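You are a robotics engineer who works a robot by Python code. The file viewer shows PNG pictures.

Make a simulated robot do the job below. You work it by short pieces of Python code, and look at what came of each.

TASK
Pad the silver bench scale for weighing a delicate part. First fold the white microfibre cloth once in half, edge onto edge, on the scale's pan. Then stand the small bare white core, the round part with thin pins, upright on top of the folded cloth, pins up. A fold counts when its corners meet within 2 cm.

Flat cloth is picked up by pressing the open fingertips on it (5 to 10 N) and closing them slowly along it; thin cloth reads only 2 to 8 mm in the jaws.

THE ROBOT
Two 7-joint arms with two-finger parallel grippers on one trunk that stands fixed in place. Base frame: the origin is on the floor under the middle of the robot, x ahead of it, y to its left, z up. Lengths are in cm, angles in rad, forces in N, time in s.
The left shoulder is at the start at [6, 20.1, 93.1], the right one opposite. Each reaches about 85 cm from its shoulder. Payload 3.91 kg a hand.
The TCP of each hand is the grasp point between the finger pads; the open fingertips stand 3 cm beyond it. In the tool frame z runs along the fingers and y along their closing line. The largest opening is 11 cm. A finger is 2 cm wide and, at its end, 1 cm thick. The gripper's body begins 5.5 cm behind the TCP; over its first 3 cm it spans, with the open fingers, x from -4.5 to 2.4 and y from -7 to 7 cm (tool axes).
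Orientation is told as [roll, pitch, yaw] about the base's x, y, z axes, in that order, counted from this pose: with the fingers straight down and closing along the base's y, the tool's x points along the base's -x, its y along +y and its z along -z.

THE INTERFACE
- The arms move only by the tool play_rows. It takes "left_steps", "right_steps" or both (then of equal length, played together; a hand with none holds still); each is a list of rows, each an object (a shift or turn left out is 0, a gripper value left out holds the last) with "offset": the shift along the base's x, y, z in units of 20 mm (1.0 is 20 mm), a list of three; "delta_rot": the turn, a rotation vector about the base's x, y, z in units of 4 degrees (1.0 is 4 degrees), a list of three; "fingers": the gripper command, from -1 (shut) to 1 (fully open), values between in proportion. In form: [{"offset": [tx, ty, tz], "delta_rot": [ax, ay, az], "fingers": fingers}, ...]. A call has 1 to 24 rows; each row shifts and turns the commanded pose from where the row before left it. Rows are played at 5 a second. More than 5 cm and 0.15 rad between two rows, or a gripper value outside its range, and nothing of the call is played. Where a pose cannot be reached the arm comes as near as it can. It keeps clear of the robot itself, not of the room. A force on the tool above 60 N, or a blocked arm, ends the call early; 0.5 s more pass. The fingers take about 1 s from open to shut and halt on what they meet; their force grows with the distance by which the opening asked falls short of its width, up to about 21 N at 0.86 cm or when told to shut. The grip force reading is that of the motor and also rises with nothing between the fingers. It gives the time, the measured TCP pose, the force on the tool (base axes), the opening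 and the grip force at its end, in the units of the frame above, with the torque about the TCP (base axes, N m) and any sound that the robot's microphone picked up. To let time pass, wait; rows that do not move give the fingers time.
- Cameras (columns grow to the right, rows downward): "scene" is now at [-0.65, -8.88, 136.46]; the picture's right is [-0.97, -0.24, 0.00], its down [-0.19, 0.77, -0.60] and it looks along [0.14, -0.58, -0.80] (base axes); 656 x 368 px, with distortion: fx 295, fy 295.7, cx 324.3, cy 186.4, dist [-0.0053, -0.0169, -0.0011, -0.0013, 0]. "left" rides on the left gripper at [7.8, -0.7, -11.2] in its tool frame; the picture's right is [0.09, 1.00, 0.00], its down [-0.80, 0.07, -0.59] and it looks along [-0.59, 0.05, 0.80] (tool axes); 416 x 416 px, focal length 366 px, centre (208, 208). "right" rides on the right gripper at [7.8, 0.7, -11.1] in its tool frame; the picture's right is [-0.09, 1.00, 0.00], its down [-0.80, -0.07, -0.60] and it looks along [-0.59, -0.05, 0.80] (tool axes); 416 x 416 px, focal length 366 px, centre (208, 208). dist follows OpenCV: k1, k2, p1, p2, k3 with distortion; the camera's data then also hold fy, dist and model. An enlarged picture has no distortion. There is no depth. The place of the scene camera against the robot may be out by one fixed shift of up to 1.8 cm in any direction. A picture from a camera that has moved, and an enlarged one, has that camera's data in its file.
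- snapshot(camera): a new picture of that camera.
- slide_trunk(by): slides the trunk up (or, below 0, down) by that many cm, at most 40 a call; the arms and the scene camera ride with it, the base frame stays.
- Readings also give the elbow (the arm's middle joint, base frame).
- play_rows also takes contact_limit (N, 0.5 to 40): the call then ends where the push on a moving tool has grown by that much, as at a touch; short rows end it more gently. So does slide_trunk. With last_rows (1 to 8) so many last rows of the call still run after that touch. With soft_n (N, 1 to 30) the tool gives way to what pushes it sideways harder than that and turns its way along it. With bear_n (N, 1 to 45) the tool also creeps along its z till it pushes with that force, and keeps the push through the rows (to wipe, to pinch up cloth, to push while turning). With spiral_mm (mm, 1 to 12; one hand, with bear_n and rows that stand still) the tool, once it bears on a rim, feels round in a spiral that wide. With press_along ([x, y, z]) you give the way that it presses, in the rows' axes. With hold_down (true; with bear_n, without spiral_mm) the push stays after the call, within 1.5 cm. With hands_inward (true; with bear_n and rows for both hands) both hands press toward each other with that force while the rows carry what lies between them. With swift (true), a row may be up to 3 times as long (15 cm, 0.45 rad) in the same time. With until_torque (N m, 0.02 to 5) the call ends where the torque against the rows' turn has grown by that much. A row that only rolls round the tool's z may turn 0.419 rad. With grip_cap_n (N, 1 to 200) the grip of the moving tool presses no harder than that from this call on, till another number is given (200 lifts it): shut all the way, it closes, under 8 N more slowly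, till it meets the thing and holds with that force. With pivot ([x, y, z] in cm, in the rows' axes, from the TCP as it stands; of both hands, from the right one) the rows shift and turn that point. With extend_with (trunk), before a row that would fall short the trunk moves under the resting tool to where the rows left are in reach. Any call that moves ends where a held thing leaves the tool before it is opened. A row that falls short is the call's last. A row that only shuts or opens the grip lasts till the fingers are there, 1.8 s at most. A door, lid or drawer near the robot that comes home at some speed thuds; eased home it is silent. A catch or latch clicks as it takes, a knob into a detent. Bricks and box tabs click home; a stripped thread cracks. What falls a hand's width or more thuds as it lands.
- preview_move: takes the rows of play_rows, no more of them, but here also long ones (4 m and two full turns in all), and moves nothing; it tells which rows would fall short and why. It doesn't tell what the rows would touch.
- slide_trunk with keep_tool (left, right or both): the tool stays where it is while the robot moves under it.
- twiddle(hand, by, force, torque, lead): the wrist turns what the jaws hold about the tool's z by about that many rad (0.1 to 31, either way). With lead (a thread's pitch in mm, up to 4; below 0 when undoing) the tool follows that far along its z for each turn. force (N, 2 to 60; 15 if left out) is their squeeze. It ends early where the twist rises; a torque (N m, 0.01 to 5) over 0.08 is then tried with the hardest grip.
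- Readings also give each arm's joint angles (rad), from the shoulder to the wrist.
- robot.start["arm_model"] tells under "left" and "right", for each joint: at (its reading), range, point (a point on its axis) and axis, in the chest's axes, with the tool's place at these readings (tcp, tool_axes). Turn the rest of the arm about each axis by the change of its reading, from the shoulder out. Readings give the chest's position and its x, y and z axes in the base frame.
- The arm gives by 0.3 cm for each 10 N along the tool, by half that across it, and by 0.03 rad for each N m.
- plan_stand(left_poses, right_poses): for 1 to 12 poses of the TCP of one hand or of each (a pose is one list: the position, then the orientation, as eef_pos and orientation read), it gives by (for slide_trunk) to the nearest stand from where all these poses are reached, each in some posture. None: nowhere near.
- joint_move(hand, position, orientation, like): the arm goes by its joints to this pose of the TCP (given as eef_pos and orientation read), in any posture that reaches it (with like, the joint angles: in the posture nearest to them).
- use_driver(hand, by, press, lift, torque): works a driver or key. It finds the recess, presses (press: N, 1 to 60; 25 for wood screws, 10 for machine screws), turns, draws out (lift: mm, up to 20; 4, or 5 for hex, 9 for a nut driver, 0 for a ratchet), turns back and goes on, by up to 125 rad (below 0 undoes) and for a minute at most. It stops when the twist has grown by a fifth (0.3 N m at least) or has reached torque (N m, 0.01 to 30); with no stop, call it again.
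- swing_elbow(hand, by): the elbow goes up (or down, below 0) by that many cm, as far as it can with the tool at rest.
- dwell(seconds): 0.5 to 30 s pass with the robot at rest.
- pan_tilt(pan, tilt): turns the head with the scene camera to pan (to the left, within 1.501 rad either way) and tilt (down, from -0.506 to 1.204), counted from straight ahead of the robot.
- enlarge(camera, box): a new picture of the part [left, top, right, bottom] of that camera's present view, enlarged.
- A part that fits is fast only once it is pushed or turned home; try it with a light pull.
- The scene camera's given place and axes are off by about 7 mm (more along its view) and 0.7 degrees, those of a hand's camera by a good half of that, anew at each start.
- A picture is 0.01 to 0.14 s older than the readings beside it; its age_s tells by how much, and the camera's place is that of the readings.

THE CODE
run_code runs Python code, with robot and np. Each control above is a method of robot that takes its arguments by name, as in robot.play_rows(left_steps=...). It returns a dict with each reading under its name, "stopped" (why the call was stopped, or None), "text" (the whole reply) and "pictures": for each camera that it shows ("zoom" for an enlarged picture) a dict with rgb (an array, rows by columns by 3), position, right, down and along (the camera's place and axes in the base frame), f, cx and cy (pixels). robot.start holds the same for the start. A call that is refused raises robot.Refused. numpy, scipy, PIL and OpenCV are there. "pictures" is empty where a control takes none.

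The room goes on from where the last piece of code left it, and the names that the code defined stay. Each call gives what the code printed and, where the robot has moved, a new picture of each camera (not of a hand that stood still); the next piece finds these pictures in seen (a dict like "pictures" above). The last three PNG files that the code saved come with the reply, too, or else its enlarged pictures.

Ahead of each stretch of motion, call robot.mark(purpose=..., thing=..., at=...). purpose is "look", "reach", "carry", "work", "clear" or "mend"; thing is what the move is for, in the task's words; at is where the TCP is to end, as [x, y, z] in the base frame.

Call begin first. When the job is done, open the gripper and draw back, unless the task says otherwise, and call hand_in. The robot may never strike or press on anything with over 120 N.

Request:
begin()

```text
The code runs in /workdir/runs/start0.
t: 0.0
left_eef_pos: [44.13, -6.4, 95.99]
left_orientation: [0.001, 0.001, 0.002]
left_force: [-0.8, 0.2, 0.2]
left_ft_torque: [0.02, 0.01, -0.02]
left_width: 10.97
left_finger_force: 0.1
left_joint angles: [-0.749, 0.702, -0.058, 1.293, -0.232, 1.381, 0.771]
left_elbow: [21.87, 14.83, 122.58]
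right_eef_pos: [30.78, -40.77, 98.43]
right_orientation: [0.001, 0.001, 0.0]
right_force: [0.6, -0.3, -0.6]
right_ft_torque: [0.0, 0.0, 0.0]
right_width: 11.01
right_finger_force: 0.0
right_joint angles: [0.335, -0.133, -0.056, 1.773, -0.337, 1.374, -0.344]
right_elbow: [1.78, -30.54, 125.2]
trunk travel left (down, up): [-37.5, 21.5]
chest position: [0.12, -0.03, 93.07]
chest axes: [[1.0, 0.0002, -0.0013], [-0.0002, 1.0, 0.0011], [0.0013, -0.0011, 1.0]]
head pan, tilt: [-1.326, 0.923]
at 0 s; pictures: scene, right, left
```

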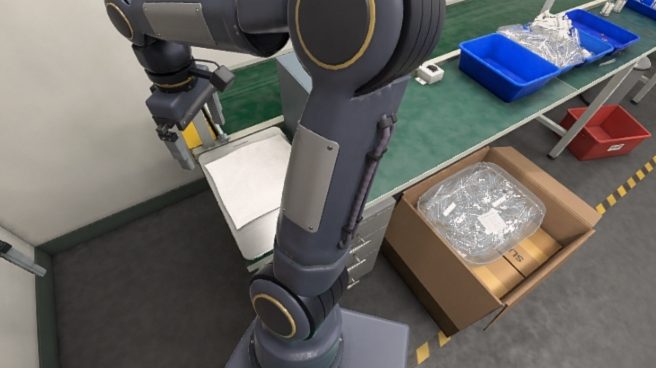

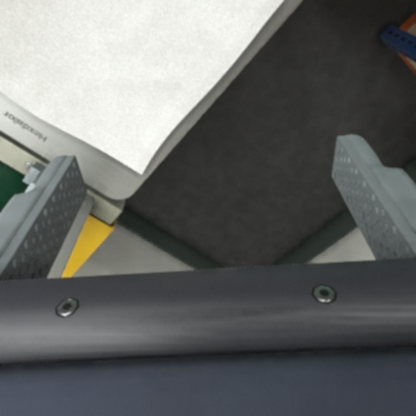

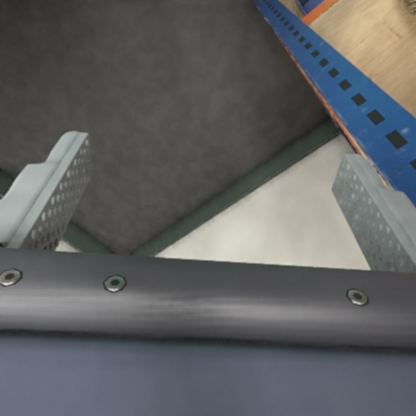

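```python
import numpy as np, json
from PIL import Image
s=robot.start
for k,v in s.items():
    if k!='pictures': print(k, v if k!='text' else '')
for c,p in s['pictures'].items():
    print(c,{k:v for k,v in p.items() if k!='rgb'})
r=robot.enlarge(camera='scene',box=[150,40,370,260])
print(r['text'])
r=robot.enlarge(camera='scene',box=[380,0,656,160])
```

```text
stopped None
text 
t 0.0
left_eef_pos [44.13, -6.4, 95.99]
left_orientation [0.001, 0.001, 0.002]
left_force [-0.8, 0.2, 0.2]
left_ft_torque [0.02, 0.01, -0.02]
left_width 10.97
left_finger_force 0.1
left_joint angles [-0.749, 0.702, -0.058, 1.293, -0.232, 1.381, 0.771]
left_elbow [21.87, 14.83, 122.58]
right_eef_pos [30.78, -40.77, 98.43]
right_orientation [0.001, 0.001, 0.0]
right_force [0.6, -0.3, -0.6]
right_ft_torque [0.0, 0.0, 0.0]
right_width 11.01
right_finger_force 0.0
right_joint angles [0.335, -0.133, -0.056, 1.773, -0.337, 1.374, -0.344]
right_elbow [1.78, -30.54, 125.2]
trunk travel left (down, up) [-37.5, 21.5]
chest position [0.12, -0.03, 93.07]
chest axes [[1.0, 0.0002, -0.0013], [-0.0002, 1.0, 0.0011], [0.0013, -0.0011, 1.0]]
head pan, tilt [-1.326, 0.923]
arm_model {'left': {'at': [-0.7484, 0.70232, -0.0576, 1.29311, -0.2323, 1.38108, 0.77213], 'range': [[-2.25147, 2.25147], [-1.46608, 2.05949], [-2.56563, 2.56563], [0.03491, 2.6529], [-2.86234, 2.86234], [-2.00713, 2.00713], [-3.00197, 3.00197]], 'point': [[5.9, 14.7, -15.1], [5.88, 20.24, 0.01], [10.67, 18.72, 8.82], [21.84, 15.16, 29.37], [28.88, 8.32, 27.51], [43.83, -6.2, 23.56], [43.84, -6.22, 16.56]], 'axis': [[-0.0012, 0.3439, 0.939], [0.6808, 0.6881, -0.2511], [-0.4722, 0.1503, -0.8686], [0.6475, 0.7278, -0.2261], [-0.7047, 0.6847, 0.186], [0.6969, 0.7172, 0.0001], [-0.002, 0.0018, 1.0]], 'slides': [False, False, False, False, False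, False, False], 'tcp': [43.87, -6.24, 3.06], 'tool_axes': [[-1.0, -0.0011, -0.002], [-0.0011, 1.0, -0.0018], [0.002, -0.0018, -1.0]]}, 'right': {'at': [0.33423, -0.13247, -0.05533, 1.77308, -0.33667, 1.37392, -0.3447], 'range': [[-2.25147, 2.25147], [-1.46608, 2.05949], [-2.56563, 2.56563], [0.03491, 2.6529], [-2.86234, 2.86234], [-2.00713, 2.00713], [-3.00197, 3.00197]], 'point': [[5.9, -14.54, -15.07], [5.88, -20.04, 0.05], [4.6, -23.07, 9.65], [1.62, -30.12, 32.03], [10.84, -33.43, 30.1], [30.43, -40.46, 25.99], [30.44, -40.46, 18.99]], 'axis': [[0.0012, 0.3419, -0.9397], [0.3277, 0.8877, 0.3234], [-0.126, -0.2982, 0.9462], [0.379, 0.8669, 0.3237], [0.9234, -0.3313, -0.1937], [0.3377, 0.9413, -0.0004], [0.0017, -0.001, -1.0]], 'slides': [False, False, False, False, False, False, False], 'tcp': [30.47, -40.48, 5.49], 'tool_axes': [[-1.0, -0.0002, -0.0017], [-0.0002, 1.0, -0.001], [0.0017, -0.001, -1.0]]}}
scene {'position': array([ -0.65,  -8.88, 136.46]), 'right': array([-0.9704, -0.2417,  0.001 ]), 'down': array([-0.1936,  0.7747, -0.6019]), 'along': array([ 0.1447, -0.5843, -0.7986]), 'f': 295.0, 'cx': 324.3, 'cy': 186.4, 'fy': 295.7, 'dist': array([-0.0053, -0.0169, -0.0011, -0.0013,  0.    ]), 'model': 'radial', 'age_s': 0.023}
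right {'position': array([ 22.99, -40.  , 109.57]), 'right': array([0.0876, 0.9962, 0.0019]), 'down': array([ 0.802 , -0.0716,  0.593 ]), 'along': array([ 0.5908, -0.0505, -0.8052]), 'f': 366.1, 'cx': 208.0, 'cy': 208.0, 'age_s': 0.032}
left {'position': array([ 36.3 ,  -7.12, 107.04]), 'right': array([-0.0895,  0.996 ,  0.0012]), 'down': array([0.8018, 0.0713, 0.5933]), 'along': array([ 0.5908,  0.0541, -0.805 ]), 'f': 366.1, 'cx': 208.0, 'cy': 208.0, 'age_s': 0.043}
1.69 times; it has an f, cx and cy of its own
at 0 s; pictures: 002_zoom.png, 003_zoom.png
```

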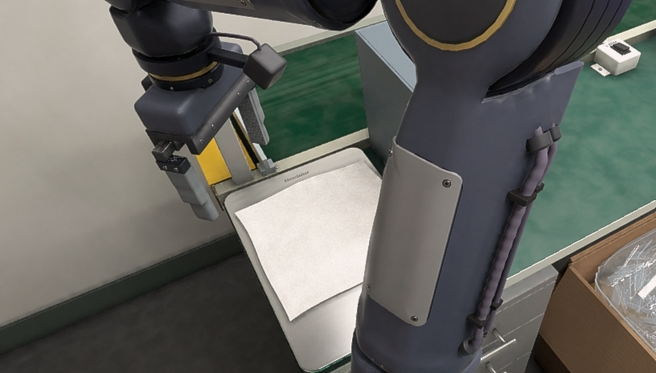

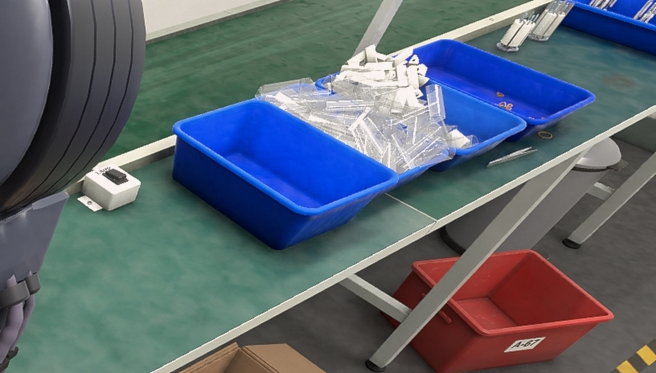

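```python
r=robot.enlarge(camera='scene',box=[180,100,290,200])
r=robot.enlarge(camera='right',box=[0,100,140,240])
r=robot.enlarge(camera='scene',box=[190,110,330,270])
```

```text
at 0 s; pictures: 004_zoom.png, 005_zoom.png, 006_zoom.png
```

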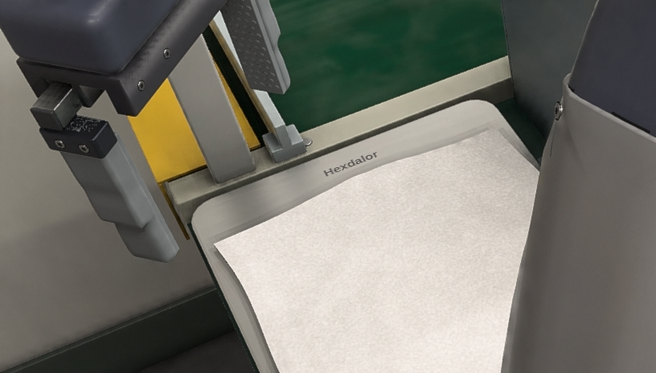

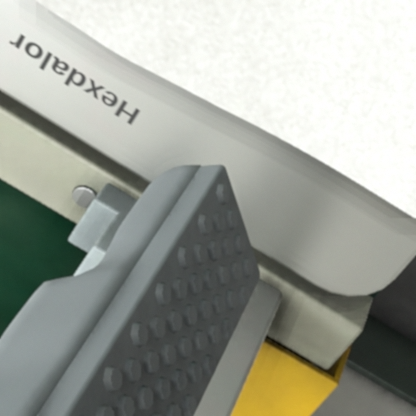

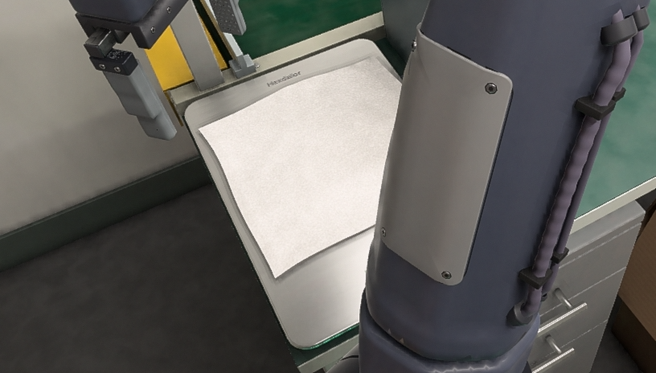

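```python
import cv2
def ray(p,u,v):
    if 'dist' in p and p.get('dist') is not None:
        K=np.array([[p['f'],0,p['cx']],[0,p.get('fy',p['f']),p['cy']],[0,0,1]])
        x,y=cv2.undistortPoints(np.array([[[u,v]]],float),K,np.array(p['dist'],float))[0,0]
    else:
        x=(u-p['cx'])/p['f']; y=(v-p['cy'])/p.get('fy',p['f'])
    d=np.array(p['along'])+x*np.array(p['right'])+y*np.array(p['down'])
    return np.array(p['position'],float), d/np.linalg.norm(d)
def onz(p,u,v,z):
    o,d=ray(p,u,v); return o+d*(z-o[2])/d[2]
def tri(*obs):
    A=np.zeros((3,3));b=np.zeros(3);R=[]
    for p,u,v in obs:
        o,d=ray(p,u,v);M=np.eye(3)-np.outer(d,d);A+=M;b+=M@o;R.append((o,M))
    X=np.linalg.solve(A,b)
    return X,[round(float(np.linalg.norm(M@(X-o))),2) for o,M in R]
def proj(p,X):
    d=np.array(X,float)-np.array(p['position'])
    z=d@p['along'];x=d@p['right']/z;y=d@p['down']/z
    if p.get('dist') is not None:
        k1,k2,p1,p2,k3=p['dist'];r2=x*x+y*y;f=1+k1*r2+k2*r2*r2+k3*r2**3
        x,y=x*f+2*p1*x*y+p2*(r2+2*x*x), y*f+p1*(r2+2*y*y)+2*p2*x*y
    return np.array([p['cx']+p['f']*x,p['cy']+p.get('fy',p['f'])*y])
np.set_printoptions(precision=2,suppress=True)
z1=robot.enlarge(camera='scene',box=[180,100,290,200])['pictures']['zoom']
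z3=robot.enlarge(camera='scene',box=[190,110,330,270])['pictures']['zoom']
R0=s['pictures']['right'];S0=s['pictures']['scene']
print({k:v for k,v in z1.items() if k!='rgb'}, z1['rgb'].shape)
print(tri((z1,214,243),(R0,141,175)))
print('H',tri((z1,326,173),(R0,44,138)))
print('screw',tri((z1,308,143),(R0,28,166)))
Image.fromarray(R0['rgb']).resize((1248,1248),Image.BICUBIC).save('r0.png')
```

```text
{'position': array([ -0.65,  -8.88, 136.46]), 'right': array([-0.97, -0.24,  0.  ]), 'down': array([-0.19,  0.77, -0.6 ]), 'along': array([ 0.14, -0.58, -0.8 ]), 'f': 1101.8, 'cx': 661.5, 'cy': 322.0, 'age_s': 0.023} (373, 656, 3)
(array([ 38.23, -46.91,  83.4 ]), [0.07, 0.07])
H (array([ 33.64, -53.51,  84.22]), [0.38, 0.38])
screw (array([ 35.36, -55.  ,  85.19]), [0.37, 0.37])
at 0 s; pictures: r0.png
```

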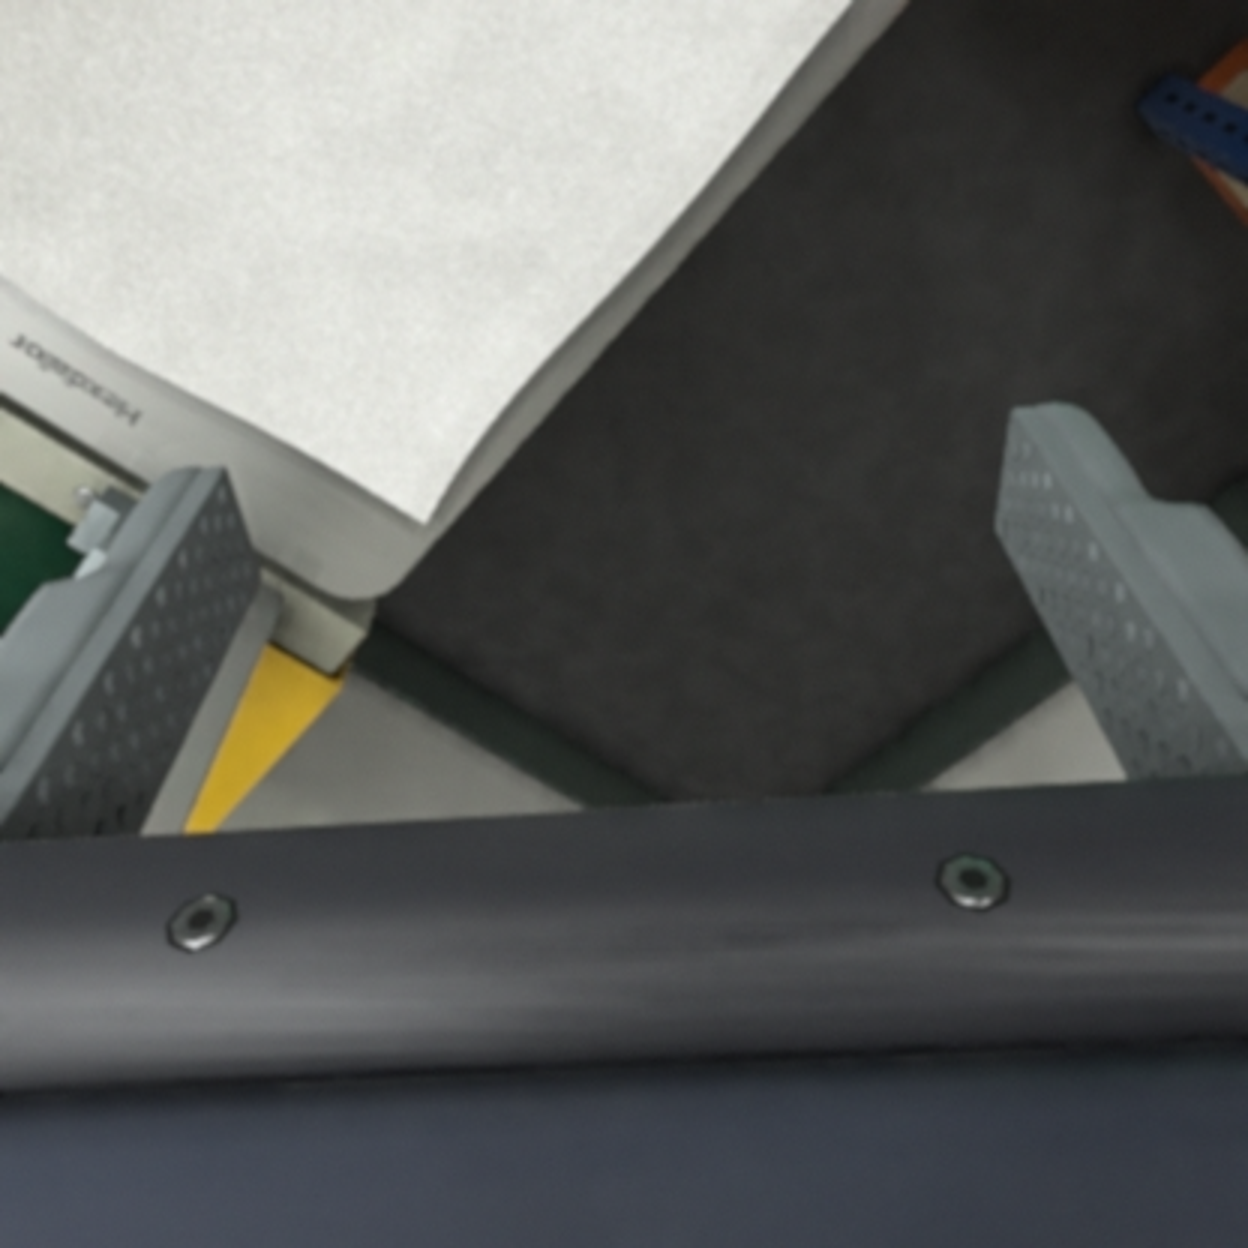

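```python
def projN(p,X):
    d=X-np.array(p['position'])
    z=d@p['along'];x=d@p['right']/z;y=d@p['down']/z
    if p.get('dist') is not None:
        k1,k2,p1,p2,k3=p['dist'];r2=x*x+y*y;f=1+k1*r2+k2*r2*r2+k3*r2**3
        x,y=x*f+2*p1*x*y+p2*(r2+2*x*x), y*f+p1*(r2+2*y*y)+2*p2*x*y
    u=p['cx']+p['f']*x; v=p['cy']+p.get('fy',p['f'])*y
    u=np.where(z>0,u,-99)
    return u,v
def topdown(p,z,x0,x1,y0,y1,sc=15,grid=5):
    # image: right = +x, up = +y
    xs=np.arange(x0,x1,1/sc);ys=np.arange(y1,y0,-1/sc)
    X,Y=np.meshgrid(xs,ys);P=np.stack([X,Y,np.full_like(X,z)],-1)
    u,v=projN(p,P)
    im=cv2.remap(np.ascontiguousarray(p['rgb']),u.astype('f4'),v.astype('f4'),cv2.INTER_CUBIC)
    if grid:
        ov=im.copy()
        for x in range(int(np.ceil(x0/grid))*grid,int(x1),grid):
            c=int((x-x0)*sc);cv2.line(ov,(c,0),(c,im.shape[0]),(255,0,0),1)
        for y in range(int(np.ceil(y0/grid))*grid,int(y1),grid):
            c=int((y1-y)*sc);cv2.line(ov,(0,c),(im.shape[1],c),(255,0,0),1)
        im=cv2.addWeighted(ov,.35,im,.65,0)
        for x in range(int(np.ceil(x0/grid))*grid,int(x1),grid):
            cv2.putText(im,str(x),(int((x-x0)*sc)+2,12),0,.4,(255,255,0),1)
        for y in range(int(np.ceil(y0/grid))*grid,int(y1),grid):
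            cv2.putText(im,str(y),(2,int((y1-y)*sc)-2),0,.4,(255,255,0),1)
    return im
Image.fromarray(topdown(z3,83.5,0,55,-75,-15,16)).save('td.png')
Image.fromarray(topdown(R0,83.5,0,55,-75,-15,16)).save('td2.png')
Image.fromarray(topdown(S0,80,-60,70,-130,10,7,10)).save('td3.png')
```

```text
at 0 s; pictures: td.png, td2.png, td3.png
```

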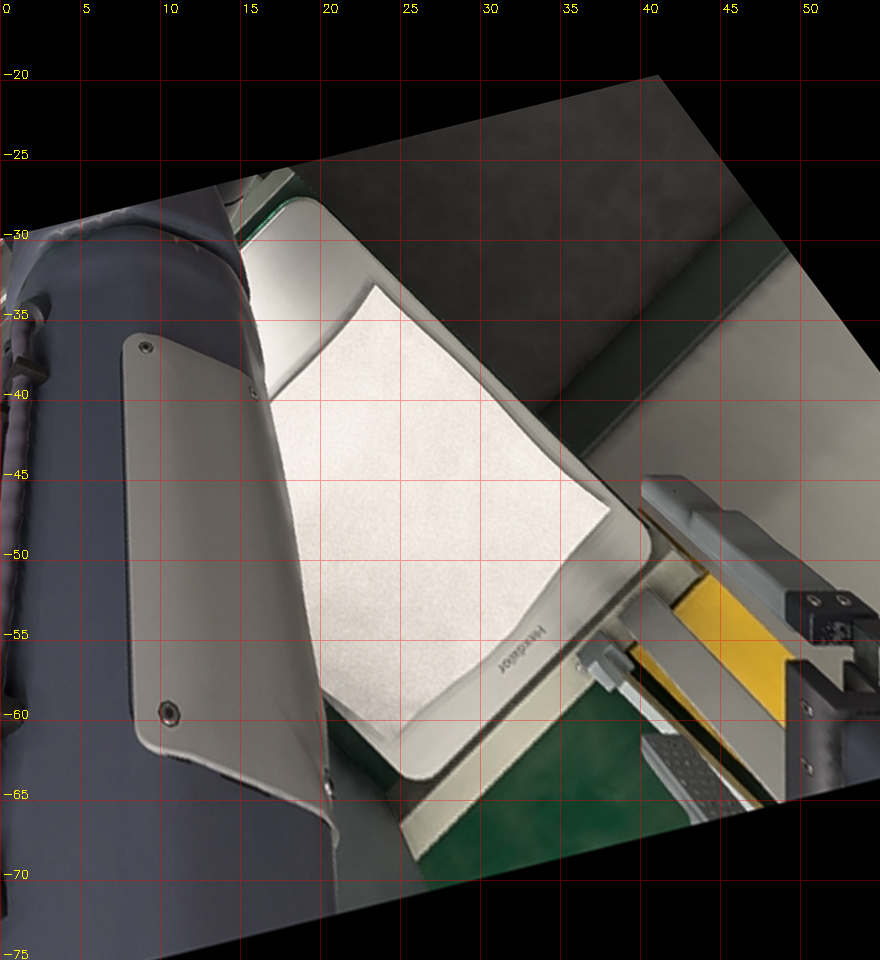

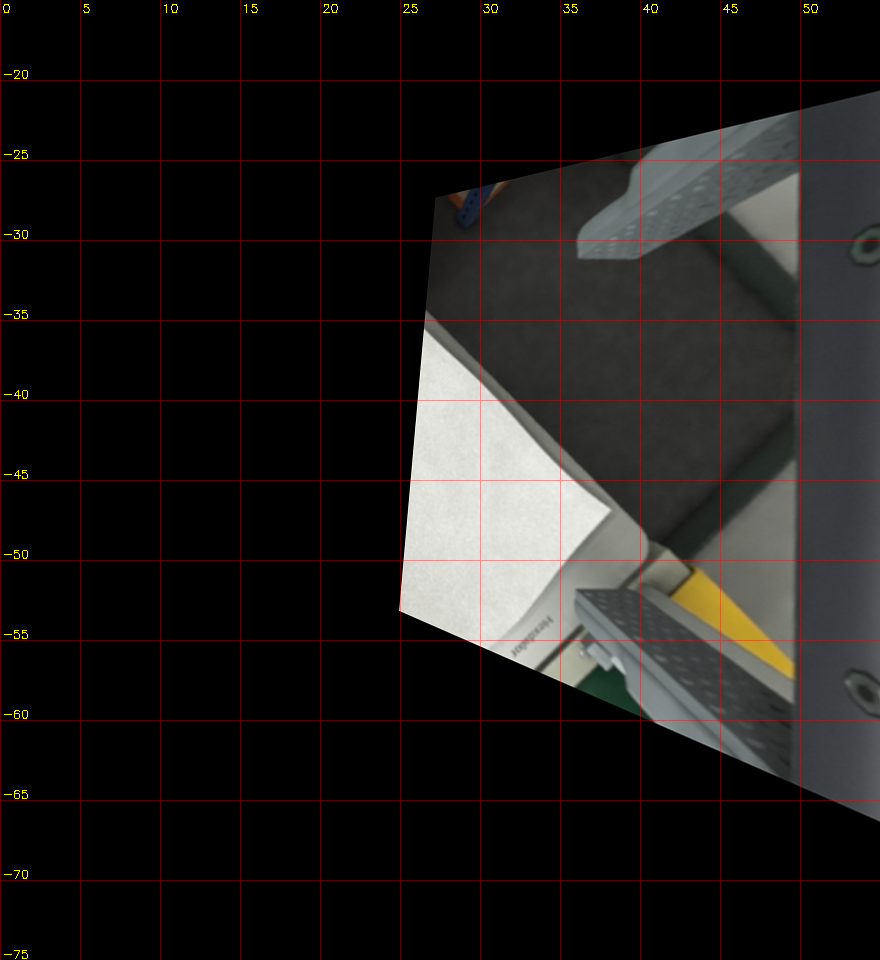

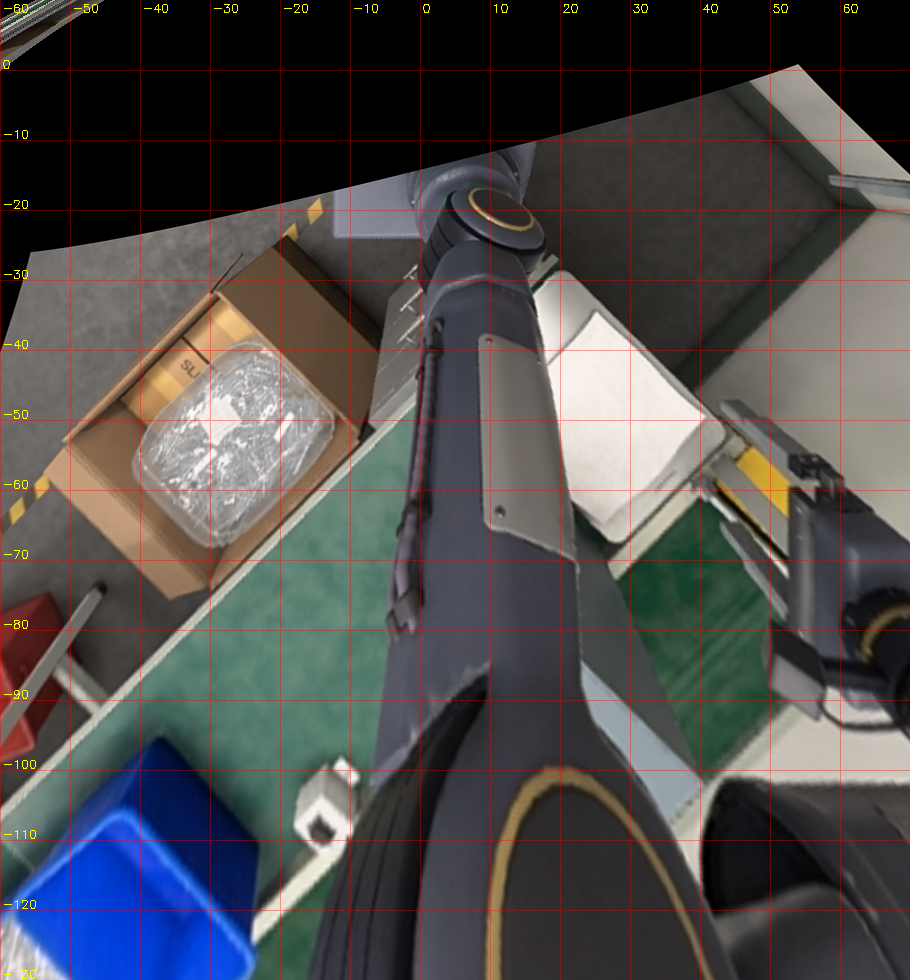

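```python
robot.mark(purpose='look',thing='white microfibre cloth and white core',at=s['right_eef_pos'])
r=robot.pan_tilt(pan=-0.7,tilt=0.95)
print(r['text'])
S1=robot.snapshot(camera='scene')['pictures']['scene']
print({k:v for k,v in S1.items() if k!='rgb'})
print(proj(S1,[24,-47,83.5]))
u,v=proj(S1,[20,-50,83.5])
z4=robot.enlarge(camera='scene',box=[int(u-110),int(v-100),int(u+110),int(v+80)])['pictures']['zoom']
```

```text
t: 1.4
left_eef_pos: [44.1, -6.43, 96.02]
left_orientation: [0.002, 0.003, 0.002]
left_force: [-0.2, -0.1, 0.9]
left_ft_torque: [-0.03, 0.03, -0.01]
left_width: 10.97
left_finger_force: 0.1
left_joint angles: [-0.749, 0.703, -0.058, 1.292, -0.232, 1.384, 0.773]
left_elbow: [21.87, 14.83, 122.58]
right_eef_pos: [30.75, -40.8, 98.43]
right_orientation: [0.001, 0.001, 0.0]
right_force: [0.9, -0.2, -1.2]
right_ft_torque: [0.0, 0.01, 0.01]
right_width: 11.01
right_finger_force: 0.1
right_joint angles: [0.335, -0.133, -0.056, 1.772, -0.335, 1.375, -0.346]
right_elbow: [1.78, -30.54, 125.2]
trunk travel left (down, up): [-37.5, 21.5]
chest position: [0.12, -0.03, 93.07]
chest axes: [[1.0, 0.0, -0.0013], [0.0, 1.0, 0.0011], [0.0013, -0.0011, 1.0]]
head pan, tilt: [-0.7, 0.951]
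{'position': array([  3.9 ,  -5.8 , 136.22]), 'right': array([-0.64, -0.77,  0.  ]), 'down': array([-0.62,  0.52, -0.58]), 'along': array([ 0.44, -0.37, -0.81]), 'f': 295.0, 'cx': 324.3, 'cy': 186.4, 'fy': 295.7, 'dist': array([-0.01, -0.02, -0.  , -0.  ,  0.  ]), 'model': 'radial', 'age_s': 0.039}
[405.79 170.64]
at 1 s; pictures: scene, 011_zoom.png
```

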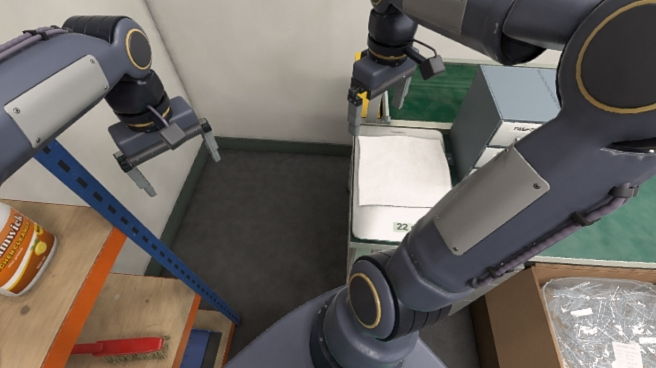

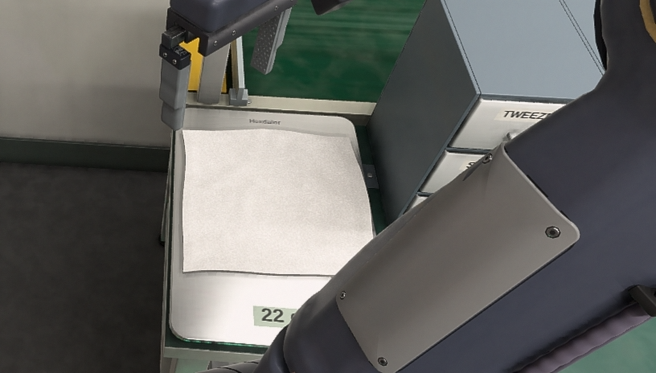

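```python
z5=robot.enlarge(camera='scene',box=[340,110,480,250])['pictures']['zoom']
z6=robot.enlarge(camera='scene',box=[430,40,600,200])['pictures']['zoom']
Image.fromarray(z5['rgb']).resize((1312,746),Image.BICUBIC).save('a.png')
Image.fromarray(z6['rgb']).resize((1312,746),Image.BICUBIC).save('b.png')
Image.fromarray(topdown(z5,83.5,0,55,-75,-15,16)).save('td.png')
```

```text
at 1 s; pictures: a.png, b.png, td.png
```

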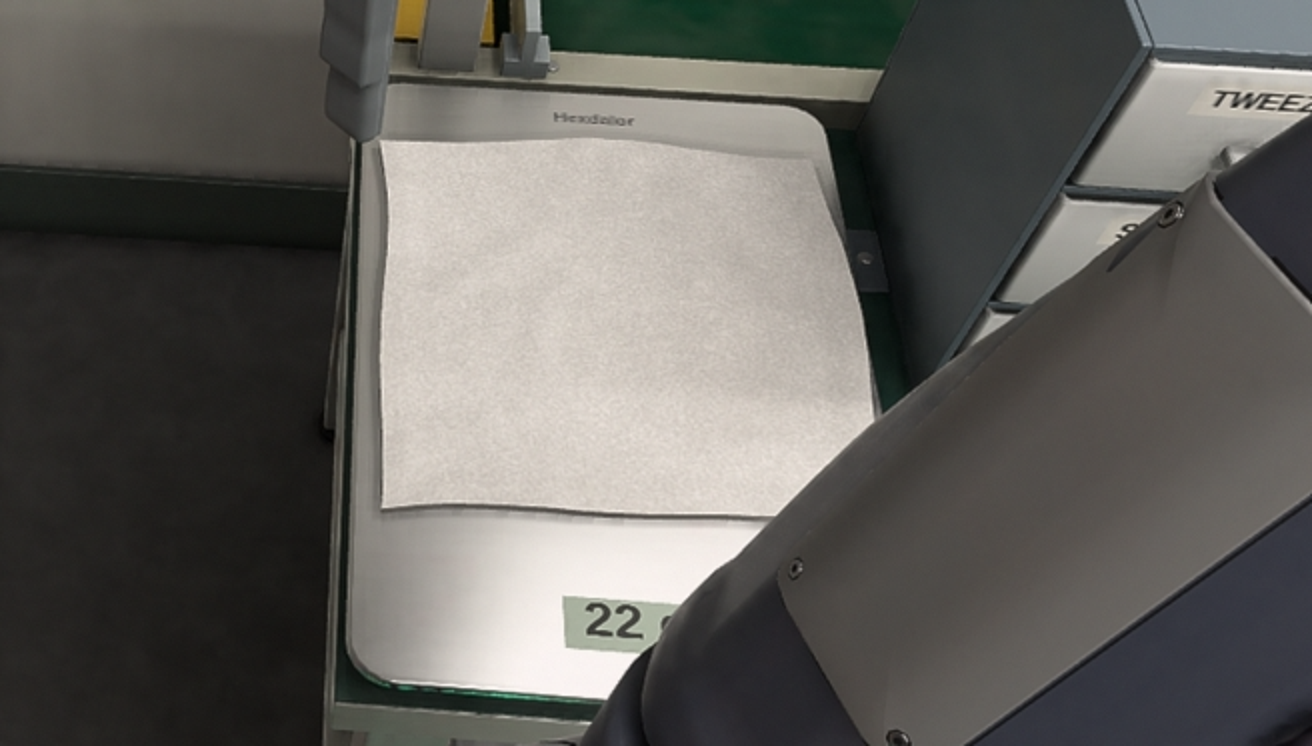

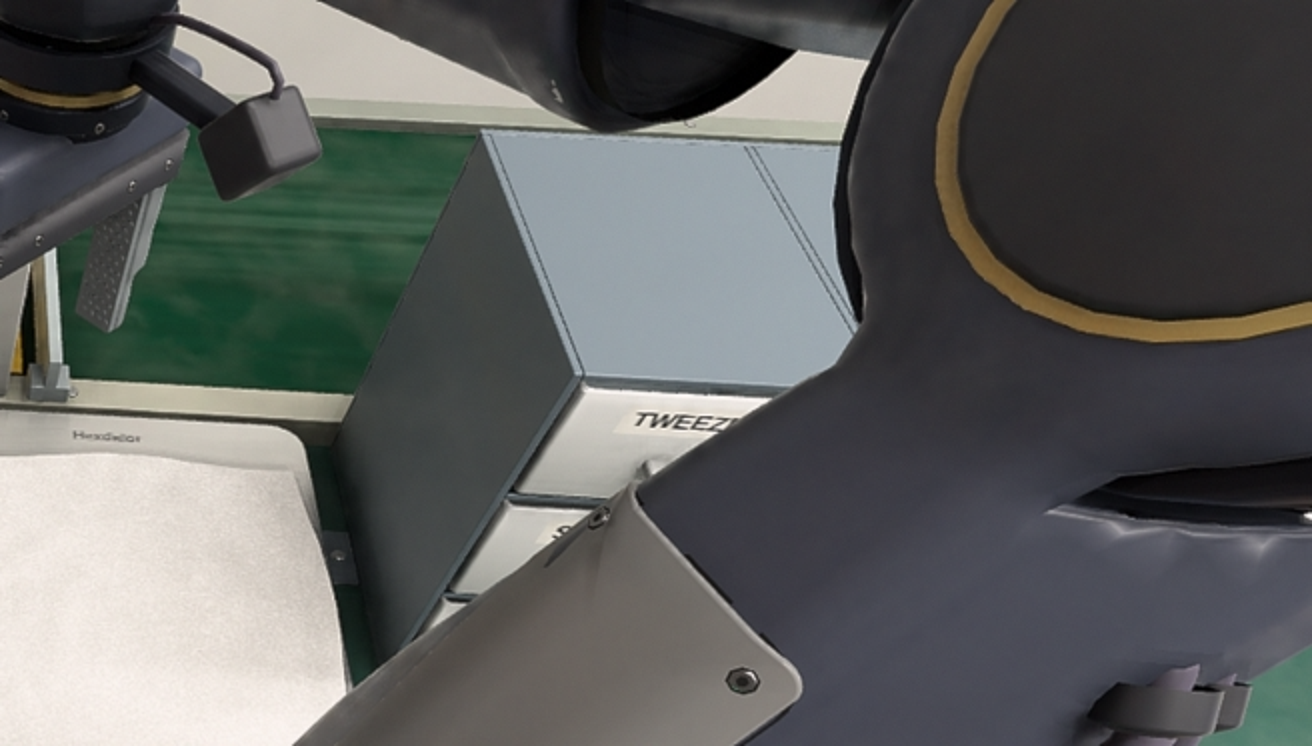

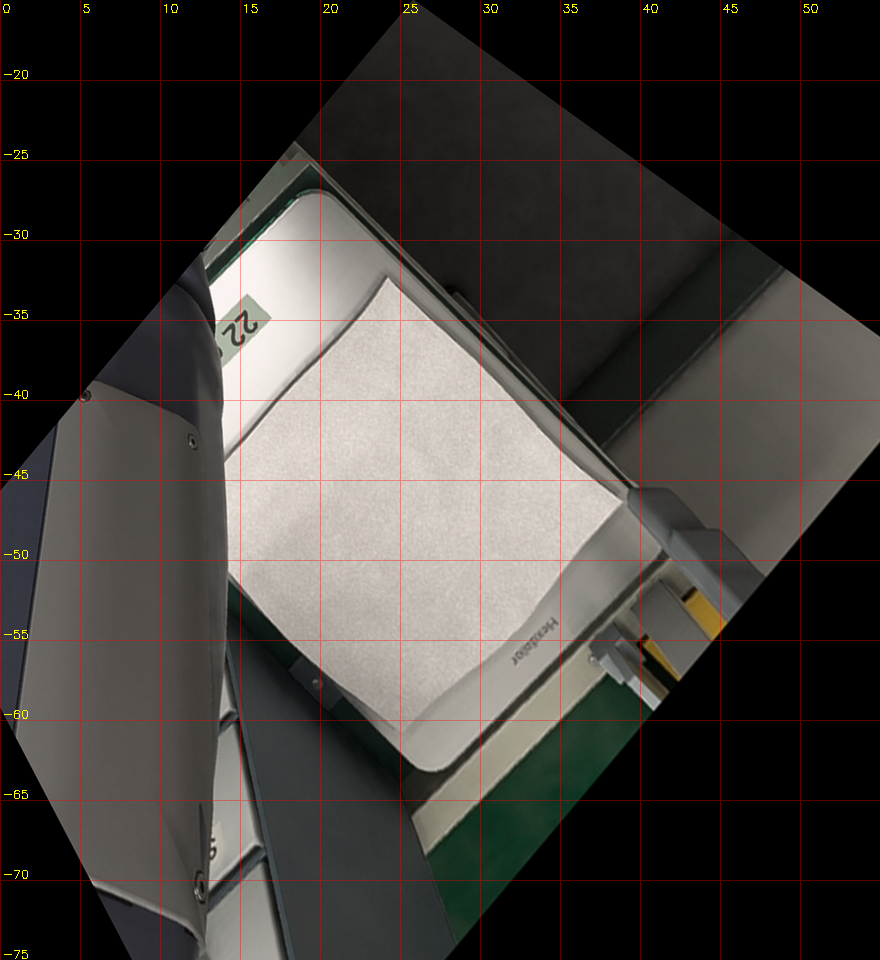

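```python
from scipy.spatial.transform import Rotation as Rot
th=np.radians(-45.7)
F=np.array([np.cos(th),np.sin(th),0]);Rr=np.array([np.sin(th),-np.cos(th),0]);Z=np.array([0,0,1.])
O=np.array([24,-47,0.])
def B(X): X=np.array(X,float); return np.array([(X-O)@F,(X-O)@Rr,X[2]])
def W(f,r,z): return O+f*F+r*Rr+z*Z
for n,(u,v) in dict(A=(380,141),B=(383,508),D=(812,160),midBC=(630,513),midAD=(600,138),Rt=(873,410),bar=(525,75),post=(447,68),panNL=(346,640),panN=(500,692),panF=(600,93),panR=(838,180),disp=(600,597)).items():
    print(n,B(onz(z5,u/2,v/2,83.5)))
for zb in (80,81,82):
    b=onz(z6,165,220,zb); o,d=ray(z6,483/2,65); t=((b-o)[:2]@d[:2])/(d[:2]@d[:2]); top=o+t*d
    print(zb,B(b),B(top),B(onz(z6,581/2,187,top[2])))
def Rm(ori): return Rot.from_euler('xyz',ori).as_matrix()@np.diag([-1,1,-1.])
def rows_to(p0,R0_,p1,R1,n,f0=None,f1=None):
    rv=Rot.from_matrix(R1@R0_.T).as_rotvec()
    rows=[]
    for i in range(n):
        d={'offset':list((np.array(p1)-p0)/n/2),'delta_rot':list(np.degrees(rv)/n/4)}
        if f1 is not None: d['fingers']=float(f0+(f1-f0)*(i+1)/n)
        rows.append(d)
    return rows
p0=np.array(r['right_eef_pos']);Rc=Rm(r['right_orientation'])
yaw=th-np.pi/2
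pv=robot.preview_move(right_steps=rows_to(p0,Rc,W(-8,0,95),Rm([0,0,yaw]),18)+rows_to(W(-8,0,95),Rc,W(-8,0,86),Rc,3)+rows_to(W(-8,0,86),Rc,W(8,0,90),Rc,3))
print(pv)
```

```text
A [  9.82 -11.07  83.5 ]
B [-10.39 -10.32  83.5 ]
D [10.56  8.93 83.5 ]
midBC [-9.66 -0.64 83.5 ]
midAD [11.03 -0.8  83.5 ]
Rt [-3.66  9.61 83.5 ]
bar [14.99 -4.21 83.5 ]
post [15.11 -7.98 83.5 ]
panNL [-16.31 -11.52  83.5 ]
panN [-17.86  -5.83  83.5 ]
panF [14.08 -0.65 83.5 ]
panR [ 9.39  9.95 83.5 ]
disp [-13.55  -2.    83.5 ]
80 [17.01 12.97 80.  ] [ 16.89  13.24 100.14] [  0.06  13.59 100.14]
81 [15.93 12.49 81.  ] [ 15.81  12.75 100.78] [ -0.72  13.09 100.78]
82 [14.86 12.   82.  ] [ 14.74  12.26 101.42] [ -1.49  12.6  101.42]
{'stopped': None, 'text': 'every row is in reach', 'every row is in reach': '', 'pictures': {}}
at 1 s; pictures: scene
```

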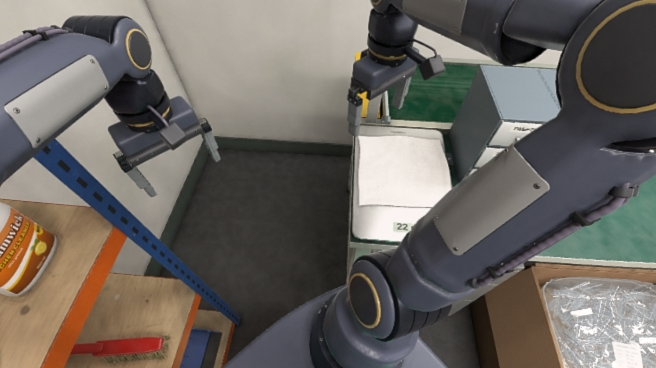

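```python
last=r
def pose(res=None):
    res=res or last
    return np.array(res['right_eef_pos'],float),Rm(res['right_orientation'])
def fg(w): return float(np.clip(2*w/11-1,-1,1))
def ease(n,a=0.25):
    t=(np.arange(n)+.5)/n; v=np.minimum(1,np.minimum(t,1-t)/a+0.1); return np.cumsum(v)/v.sum()
def mkrows(p0,R0_,poses,fing=None):
    rows=[];p,R=np.array(p0,float),R0_
    for i,(q,Q) in enumerate(poses):
        d={'offset':[float(x) for x in (q-p)/2],'delta_rot':[float(x) for x in np.degrees(Rot.from_matrix(Q@R.T).as_rotvec())/4]}
        if fing is not None and fing[i] is not None: d['fingers']=float(fing[i])
        rows.append(d);p,R=q,Q
    return rows
def line(p0,R0_,p1,R1,n,a=0.25):
    rv=Rot.from_matrix(R1@R0_.T).as_rotvec()
    return [(p0+(np.array(p1)-p0)*t,Rot.from_rotvec(rv*t).as_matrix()@R0_) for t in ease(n,a)]
def show(res):
    print('stopped',res['stopped'],'| t',res['t'],'| bench',B(res['right_eef_pos']),'pos',res['right_eef_pos'],'ori',res['right_orientation'],'F',res['right_force'],'T',res['right_ft_torque'],'w',res['right_width'],'ff',res['right_finger_force'])
    print(' q',res['right_joint angles'],'elbow',res['right_elbow'],'chest',res['chest position'])
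    for l in res['text'].split('\n'):
        if not l.startswith(('t:','left_','right_','trunk','chest','head')): print('  >',l)
def play(rows,**k):
    global last
    last=robot.play_rows(right_steps=rows,**k);show(last);return last
Rg=Rm([0,0,yaw])
p0,Rc=pose()
tgt=W(-8,-0.3,94)
robot.mark(purpose='reach',thing='white microfibre cloth',at=list(tgt))
ps=line(p0,Rc,tgt,Rg,22,0.2)
play(mkrows(p0,Rc,ps,[fg(11+(4.5-11)*min(1,(i+1)/16)) for i in range(22)]))
```

```text
stopped None | t 6.8 | bench [-8.31 -0.36 94.04] pos [18.45, -40.8, 94.04] ori [-0.001, -0.001, -2.368] F [0.2, -0.2, -0.4] T [0.02, 0.02, -0.02] w 4.49 ff 0.1
 q [0.799, -0.419, 0.019, 2.107, -0.255, 1.215, 1.649] elbow [-3.71, -21.61, 125.63] chest [0.09, -0.01, 93.07]
  > right joints allow a turn about the tool's z of: [2.269, -5.585]
at 7 s; pictures: scene, right
```

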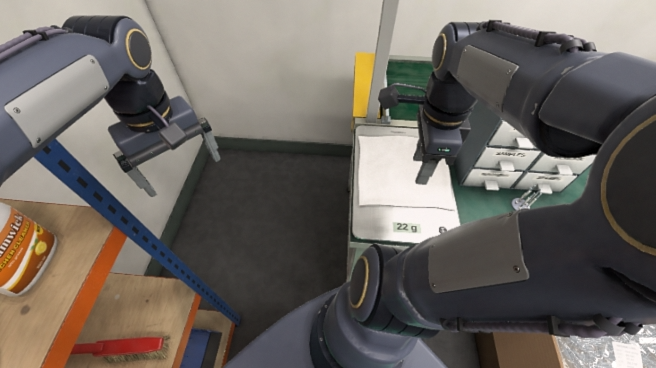

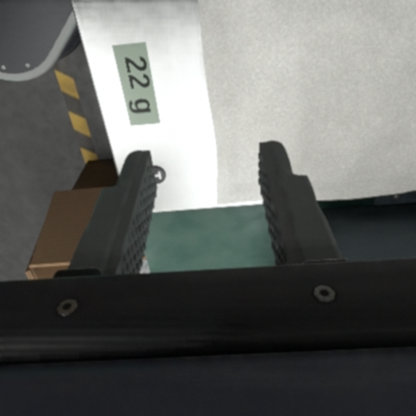

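```python
S2=seen['scene'];R2=seen['right']
zc=robot.enlarge(camera='scene',box=[490,170,570,220])['pictures']['zoom']
z7=robot.enlarge(camera='scene',box=[340,110,480,250])['pictures']['zoom']
z8=robot.enlarge(camera='scene',box=[440,130,620,230])['pictures']['zoom']
Image.fromarray(zc['rgb']).resize((1312,746),Image.BICUBIC).save('a.png')
Image.fromarray(z8['rgb']).resize((1312,746),Image.BICUBIC).save('b.png')
Image.fromarray(R2['rgb']).resize((1248,1248),Image.BICUBIC).save('c.png')
```

```text
at 7 s; pictures: a.png, b.png, c.png
```

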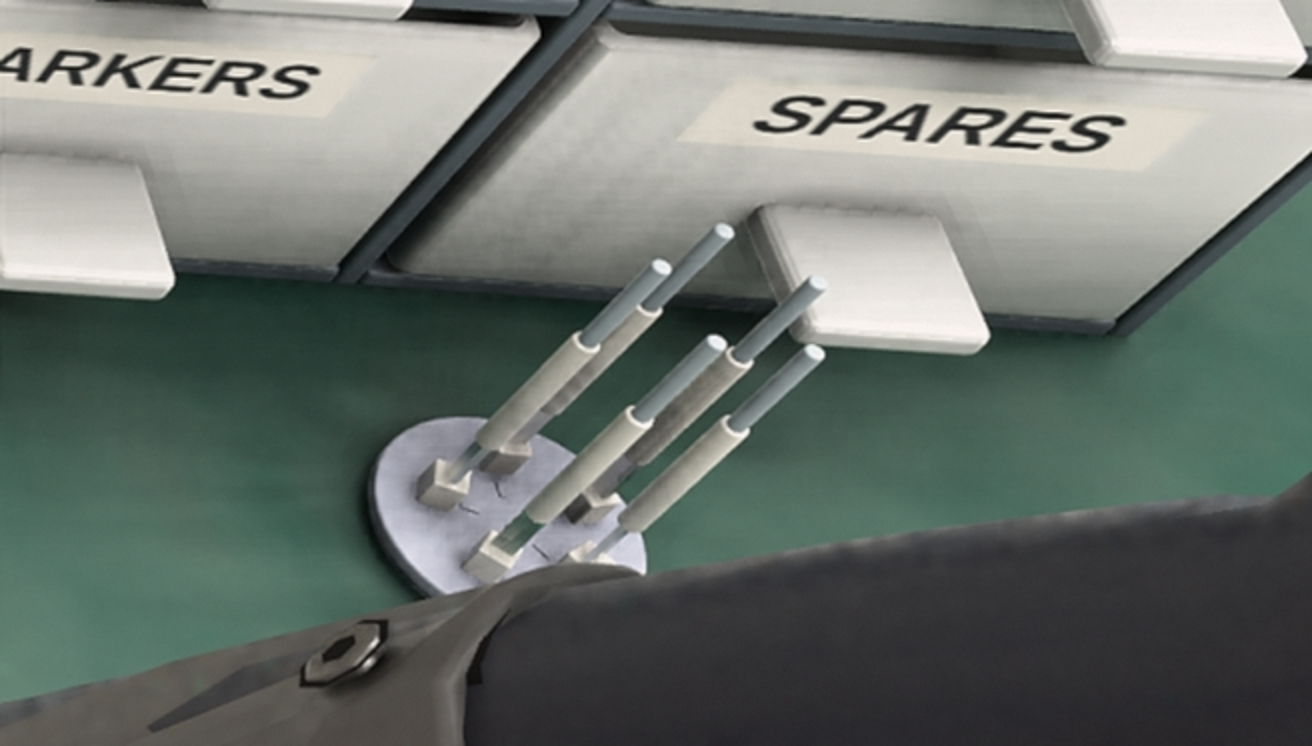

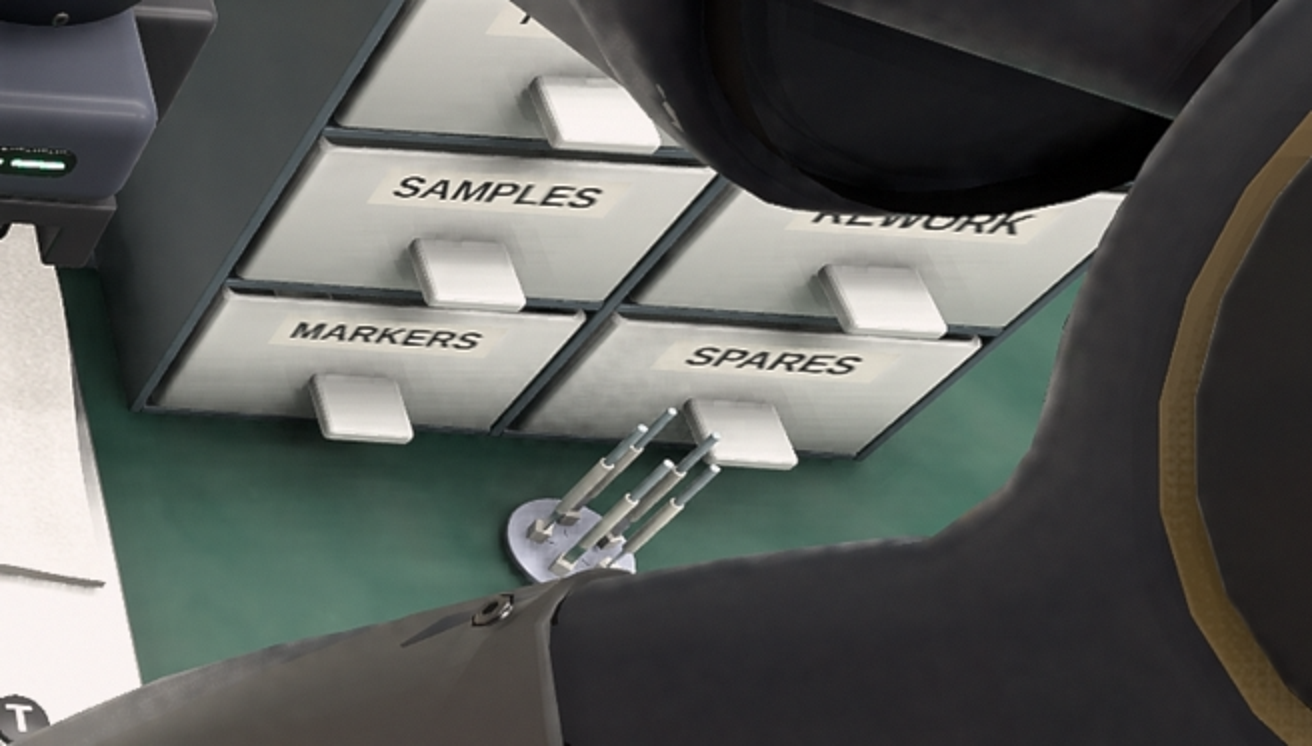

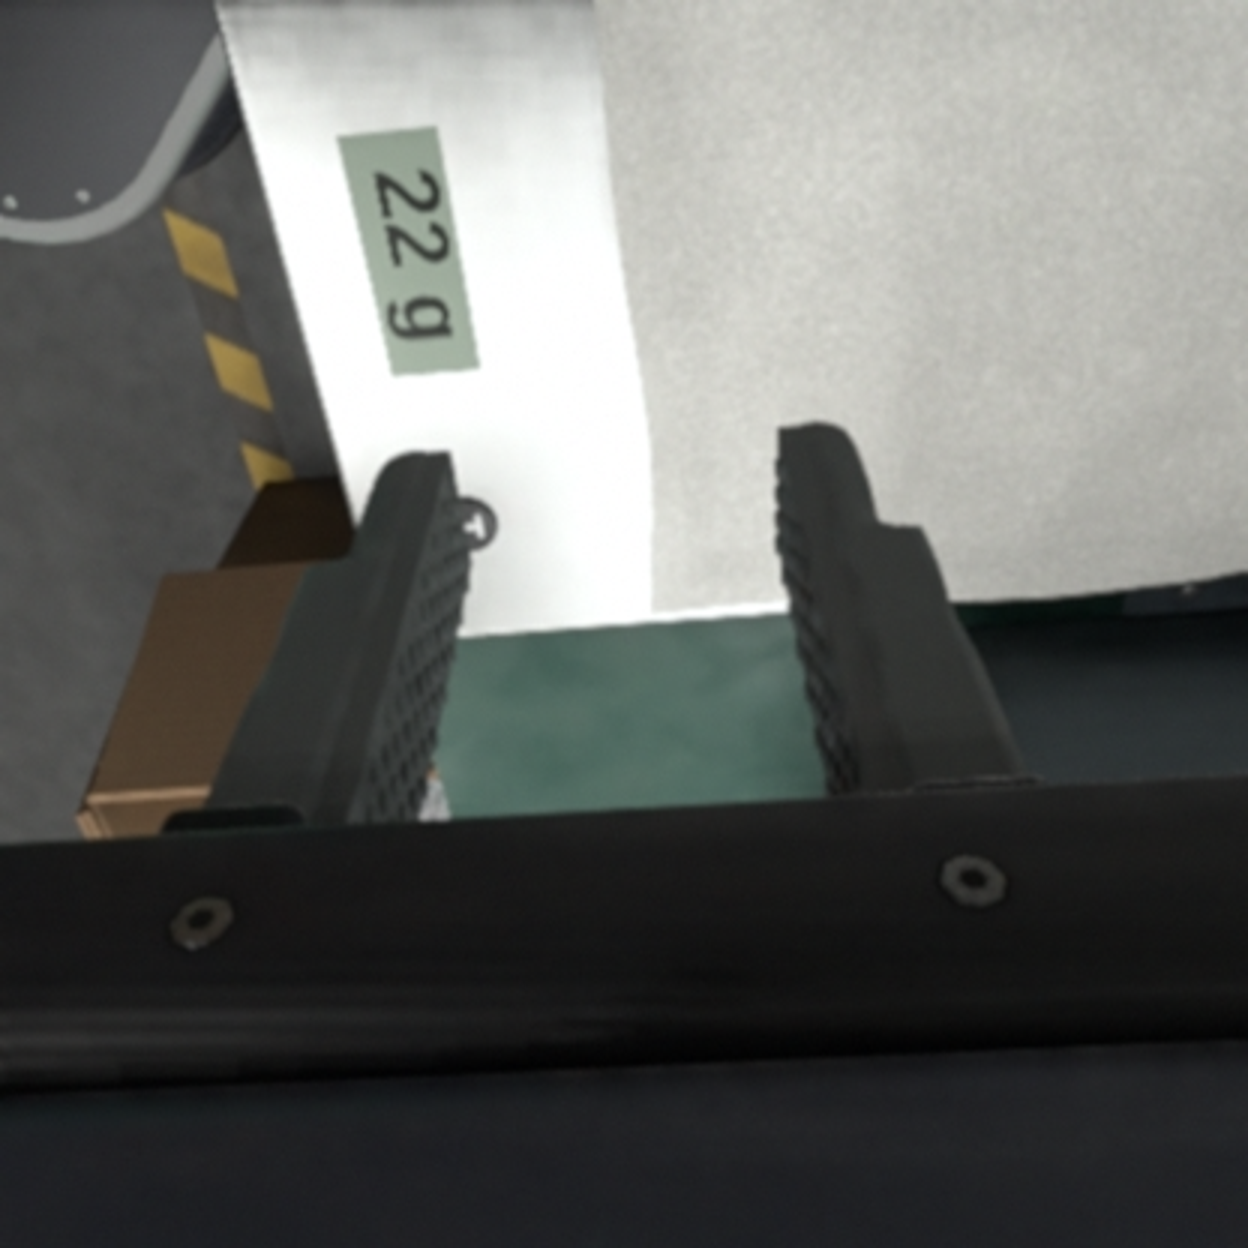

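```python
def tdb(p,z,f0=-20,f1=20,r0=-16,r1=16,sc=24,grid=2):
    rs=np.arange(r0,r1,1/sc);fs=np.arange(f1,f0,-1/sc)
    A,Bb=np.meshgrid(rs,fs);P=O+A[...,None]*Rr+Bb[...,None]*F+z*Z
    u,v=projN(p,P)
    im=cv2.remap(np.ascontiguousarray(p['rgb']),u.astype('f4'),v.astype('f4'),cv2.INTER_CUBIC)
    ov=im.copy()
    xs=range(int(np.ceil(r0/grid))*grid,int(r1),grid);ys=range(int(np.ceil(f0/grid))*grid,int(f1),grid)
    for x in xs: c=int((x-r0)*sc);cv2.line(ov,(c,0),(c,im.shape[0]),(255,0,0),1)
    for y in ys: c=int((f1-y)*sc);cv2.line(ov,(0,c),(im.shape[1],c),(255,0,0),1)
    im=cv2.addWeighted(ov,.25,im,.75,0)
    for x in xs: cv2.putText(im,str(x),(int((x-r0)*sc)+2,12),0,.4,(255,255,0),1)
    for y in ys: cv2.putText(im,str(y),(2,int((f1-y)*sc)-2),0,.4,(255,255,0),1)
    return im
X,e=tri((z5,564/2,596/2),(R2,437/3,127/3));print('disp',B(X),e)
X,e=tri((z8,104/2,582/2),(R2,652/3,611/3));print('C',B(X),e)
Image.fromarray(np.hstack([tdb(R2,83.5),tdb(z7,83.5)])).save('a.png')
Image.fromarray(tdb(R0,83.5)).save('b.png')
```

```text
disp [-11.98  -2.99  80.54] [0.24, 0.24]
C [-8.21 10.2  80.71] [0.62, 0.62]
at 7 s; pictures: a.png, b.png
```

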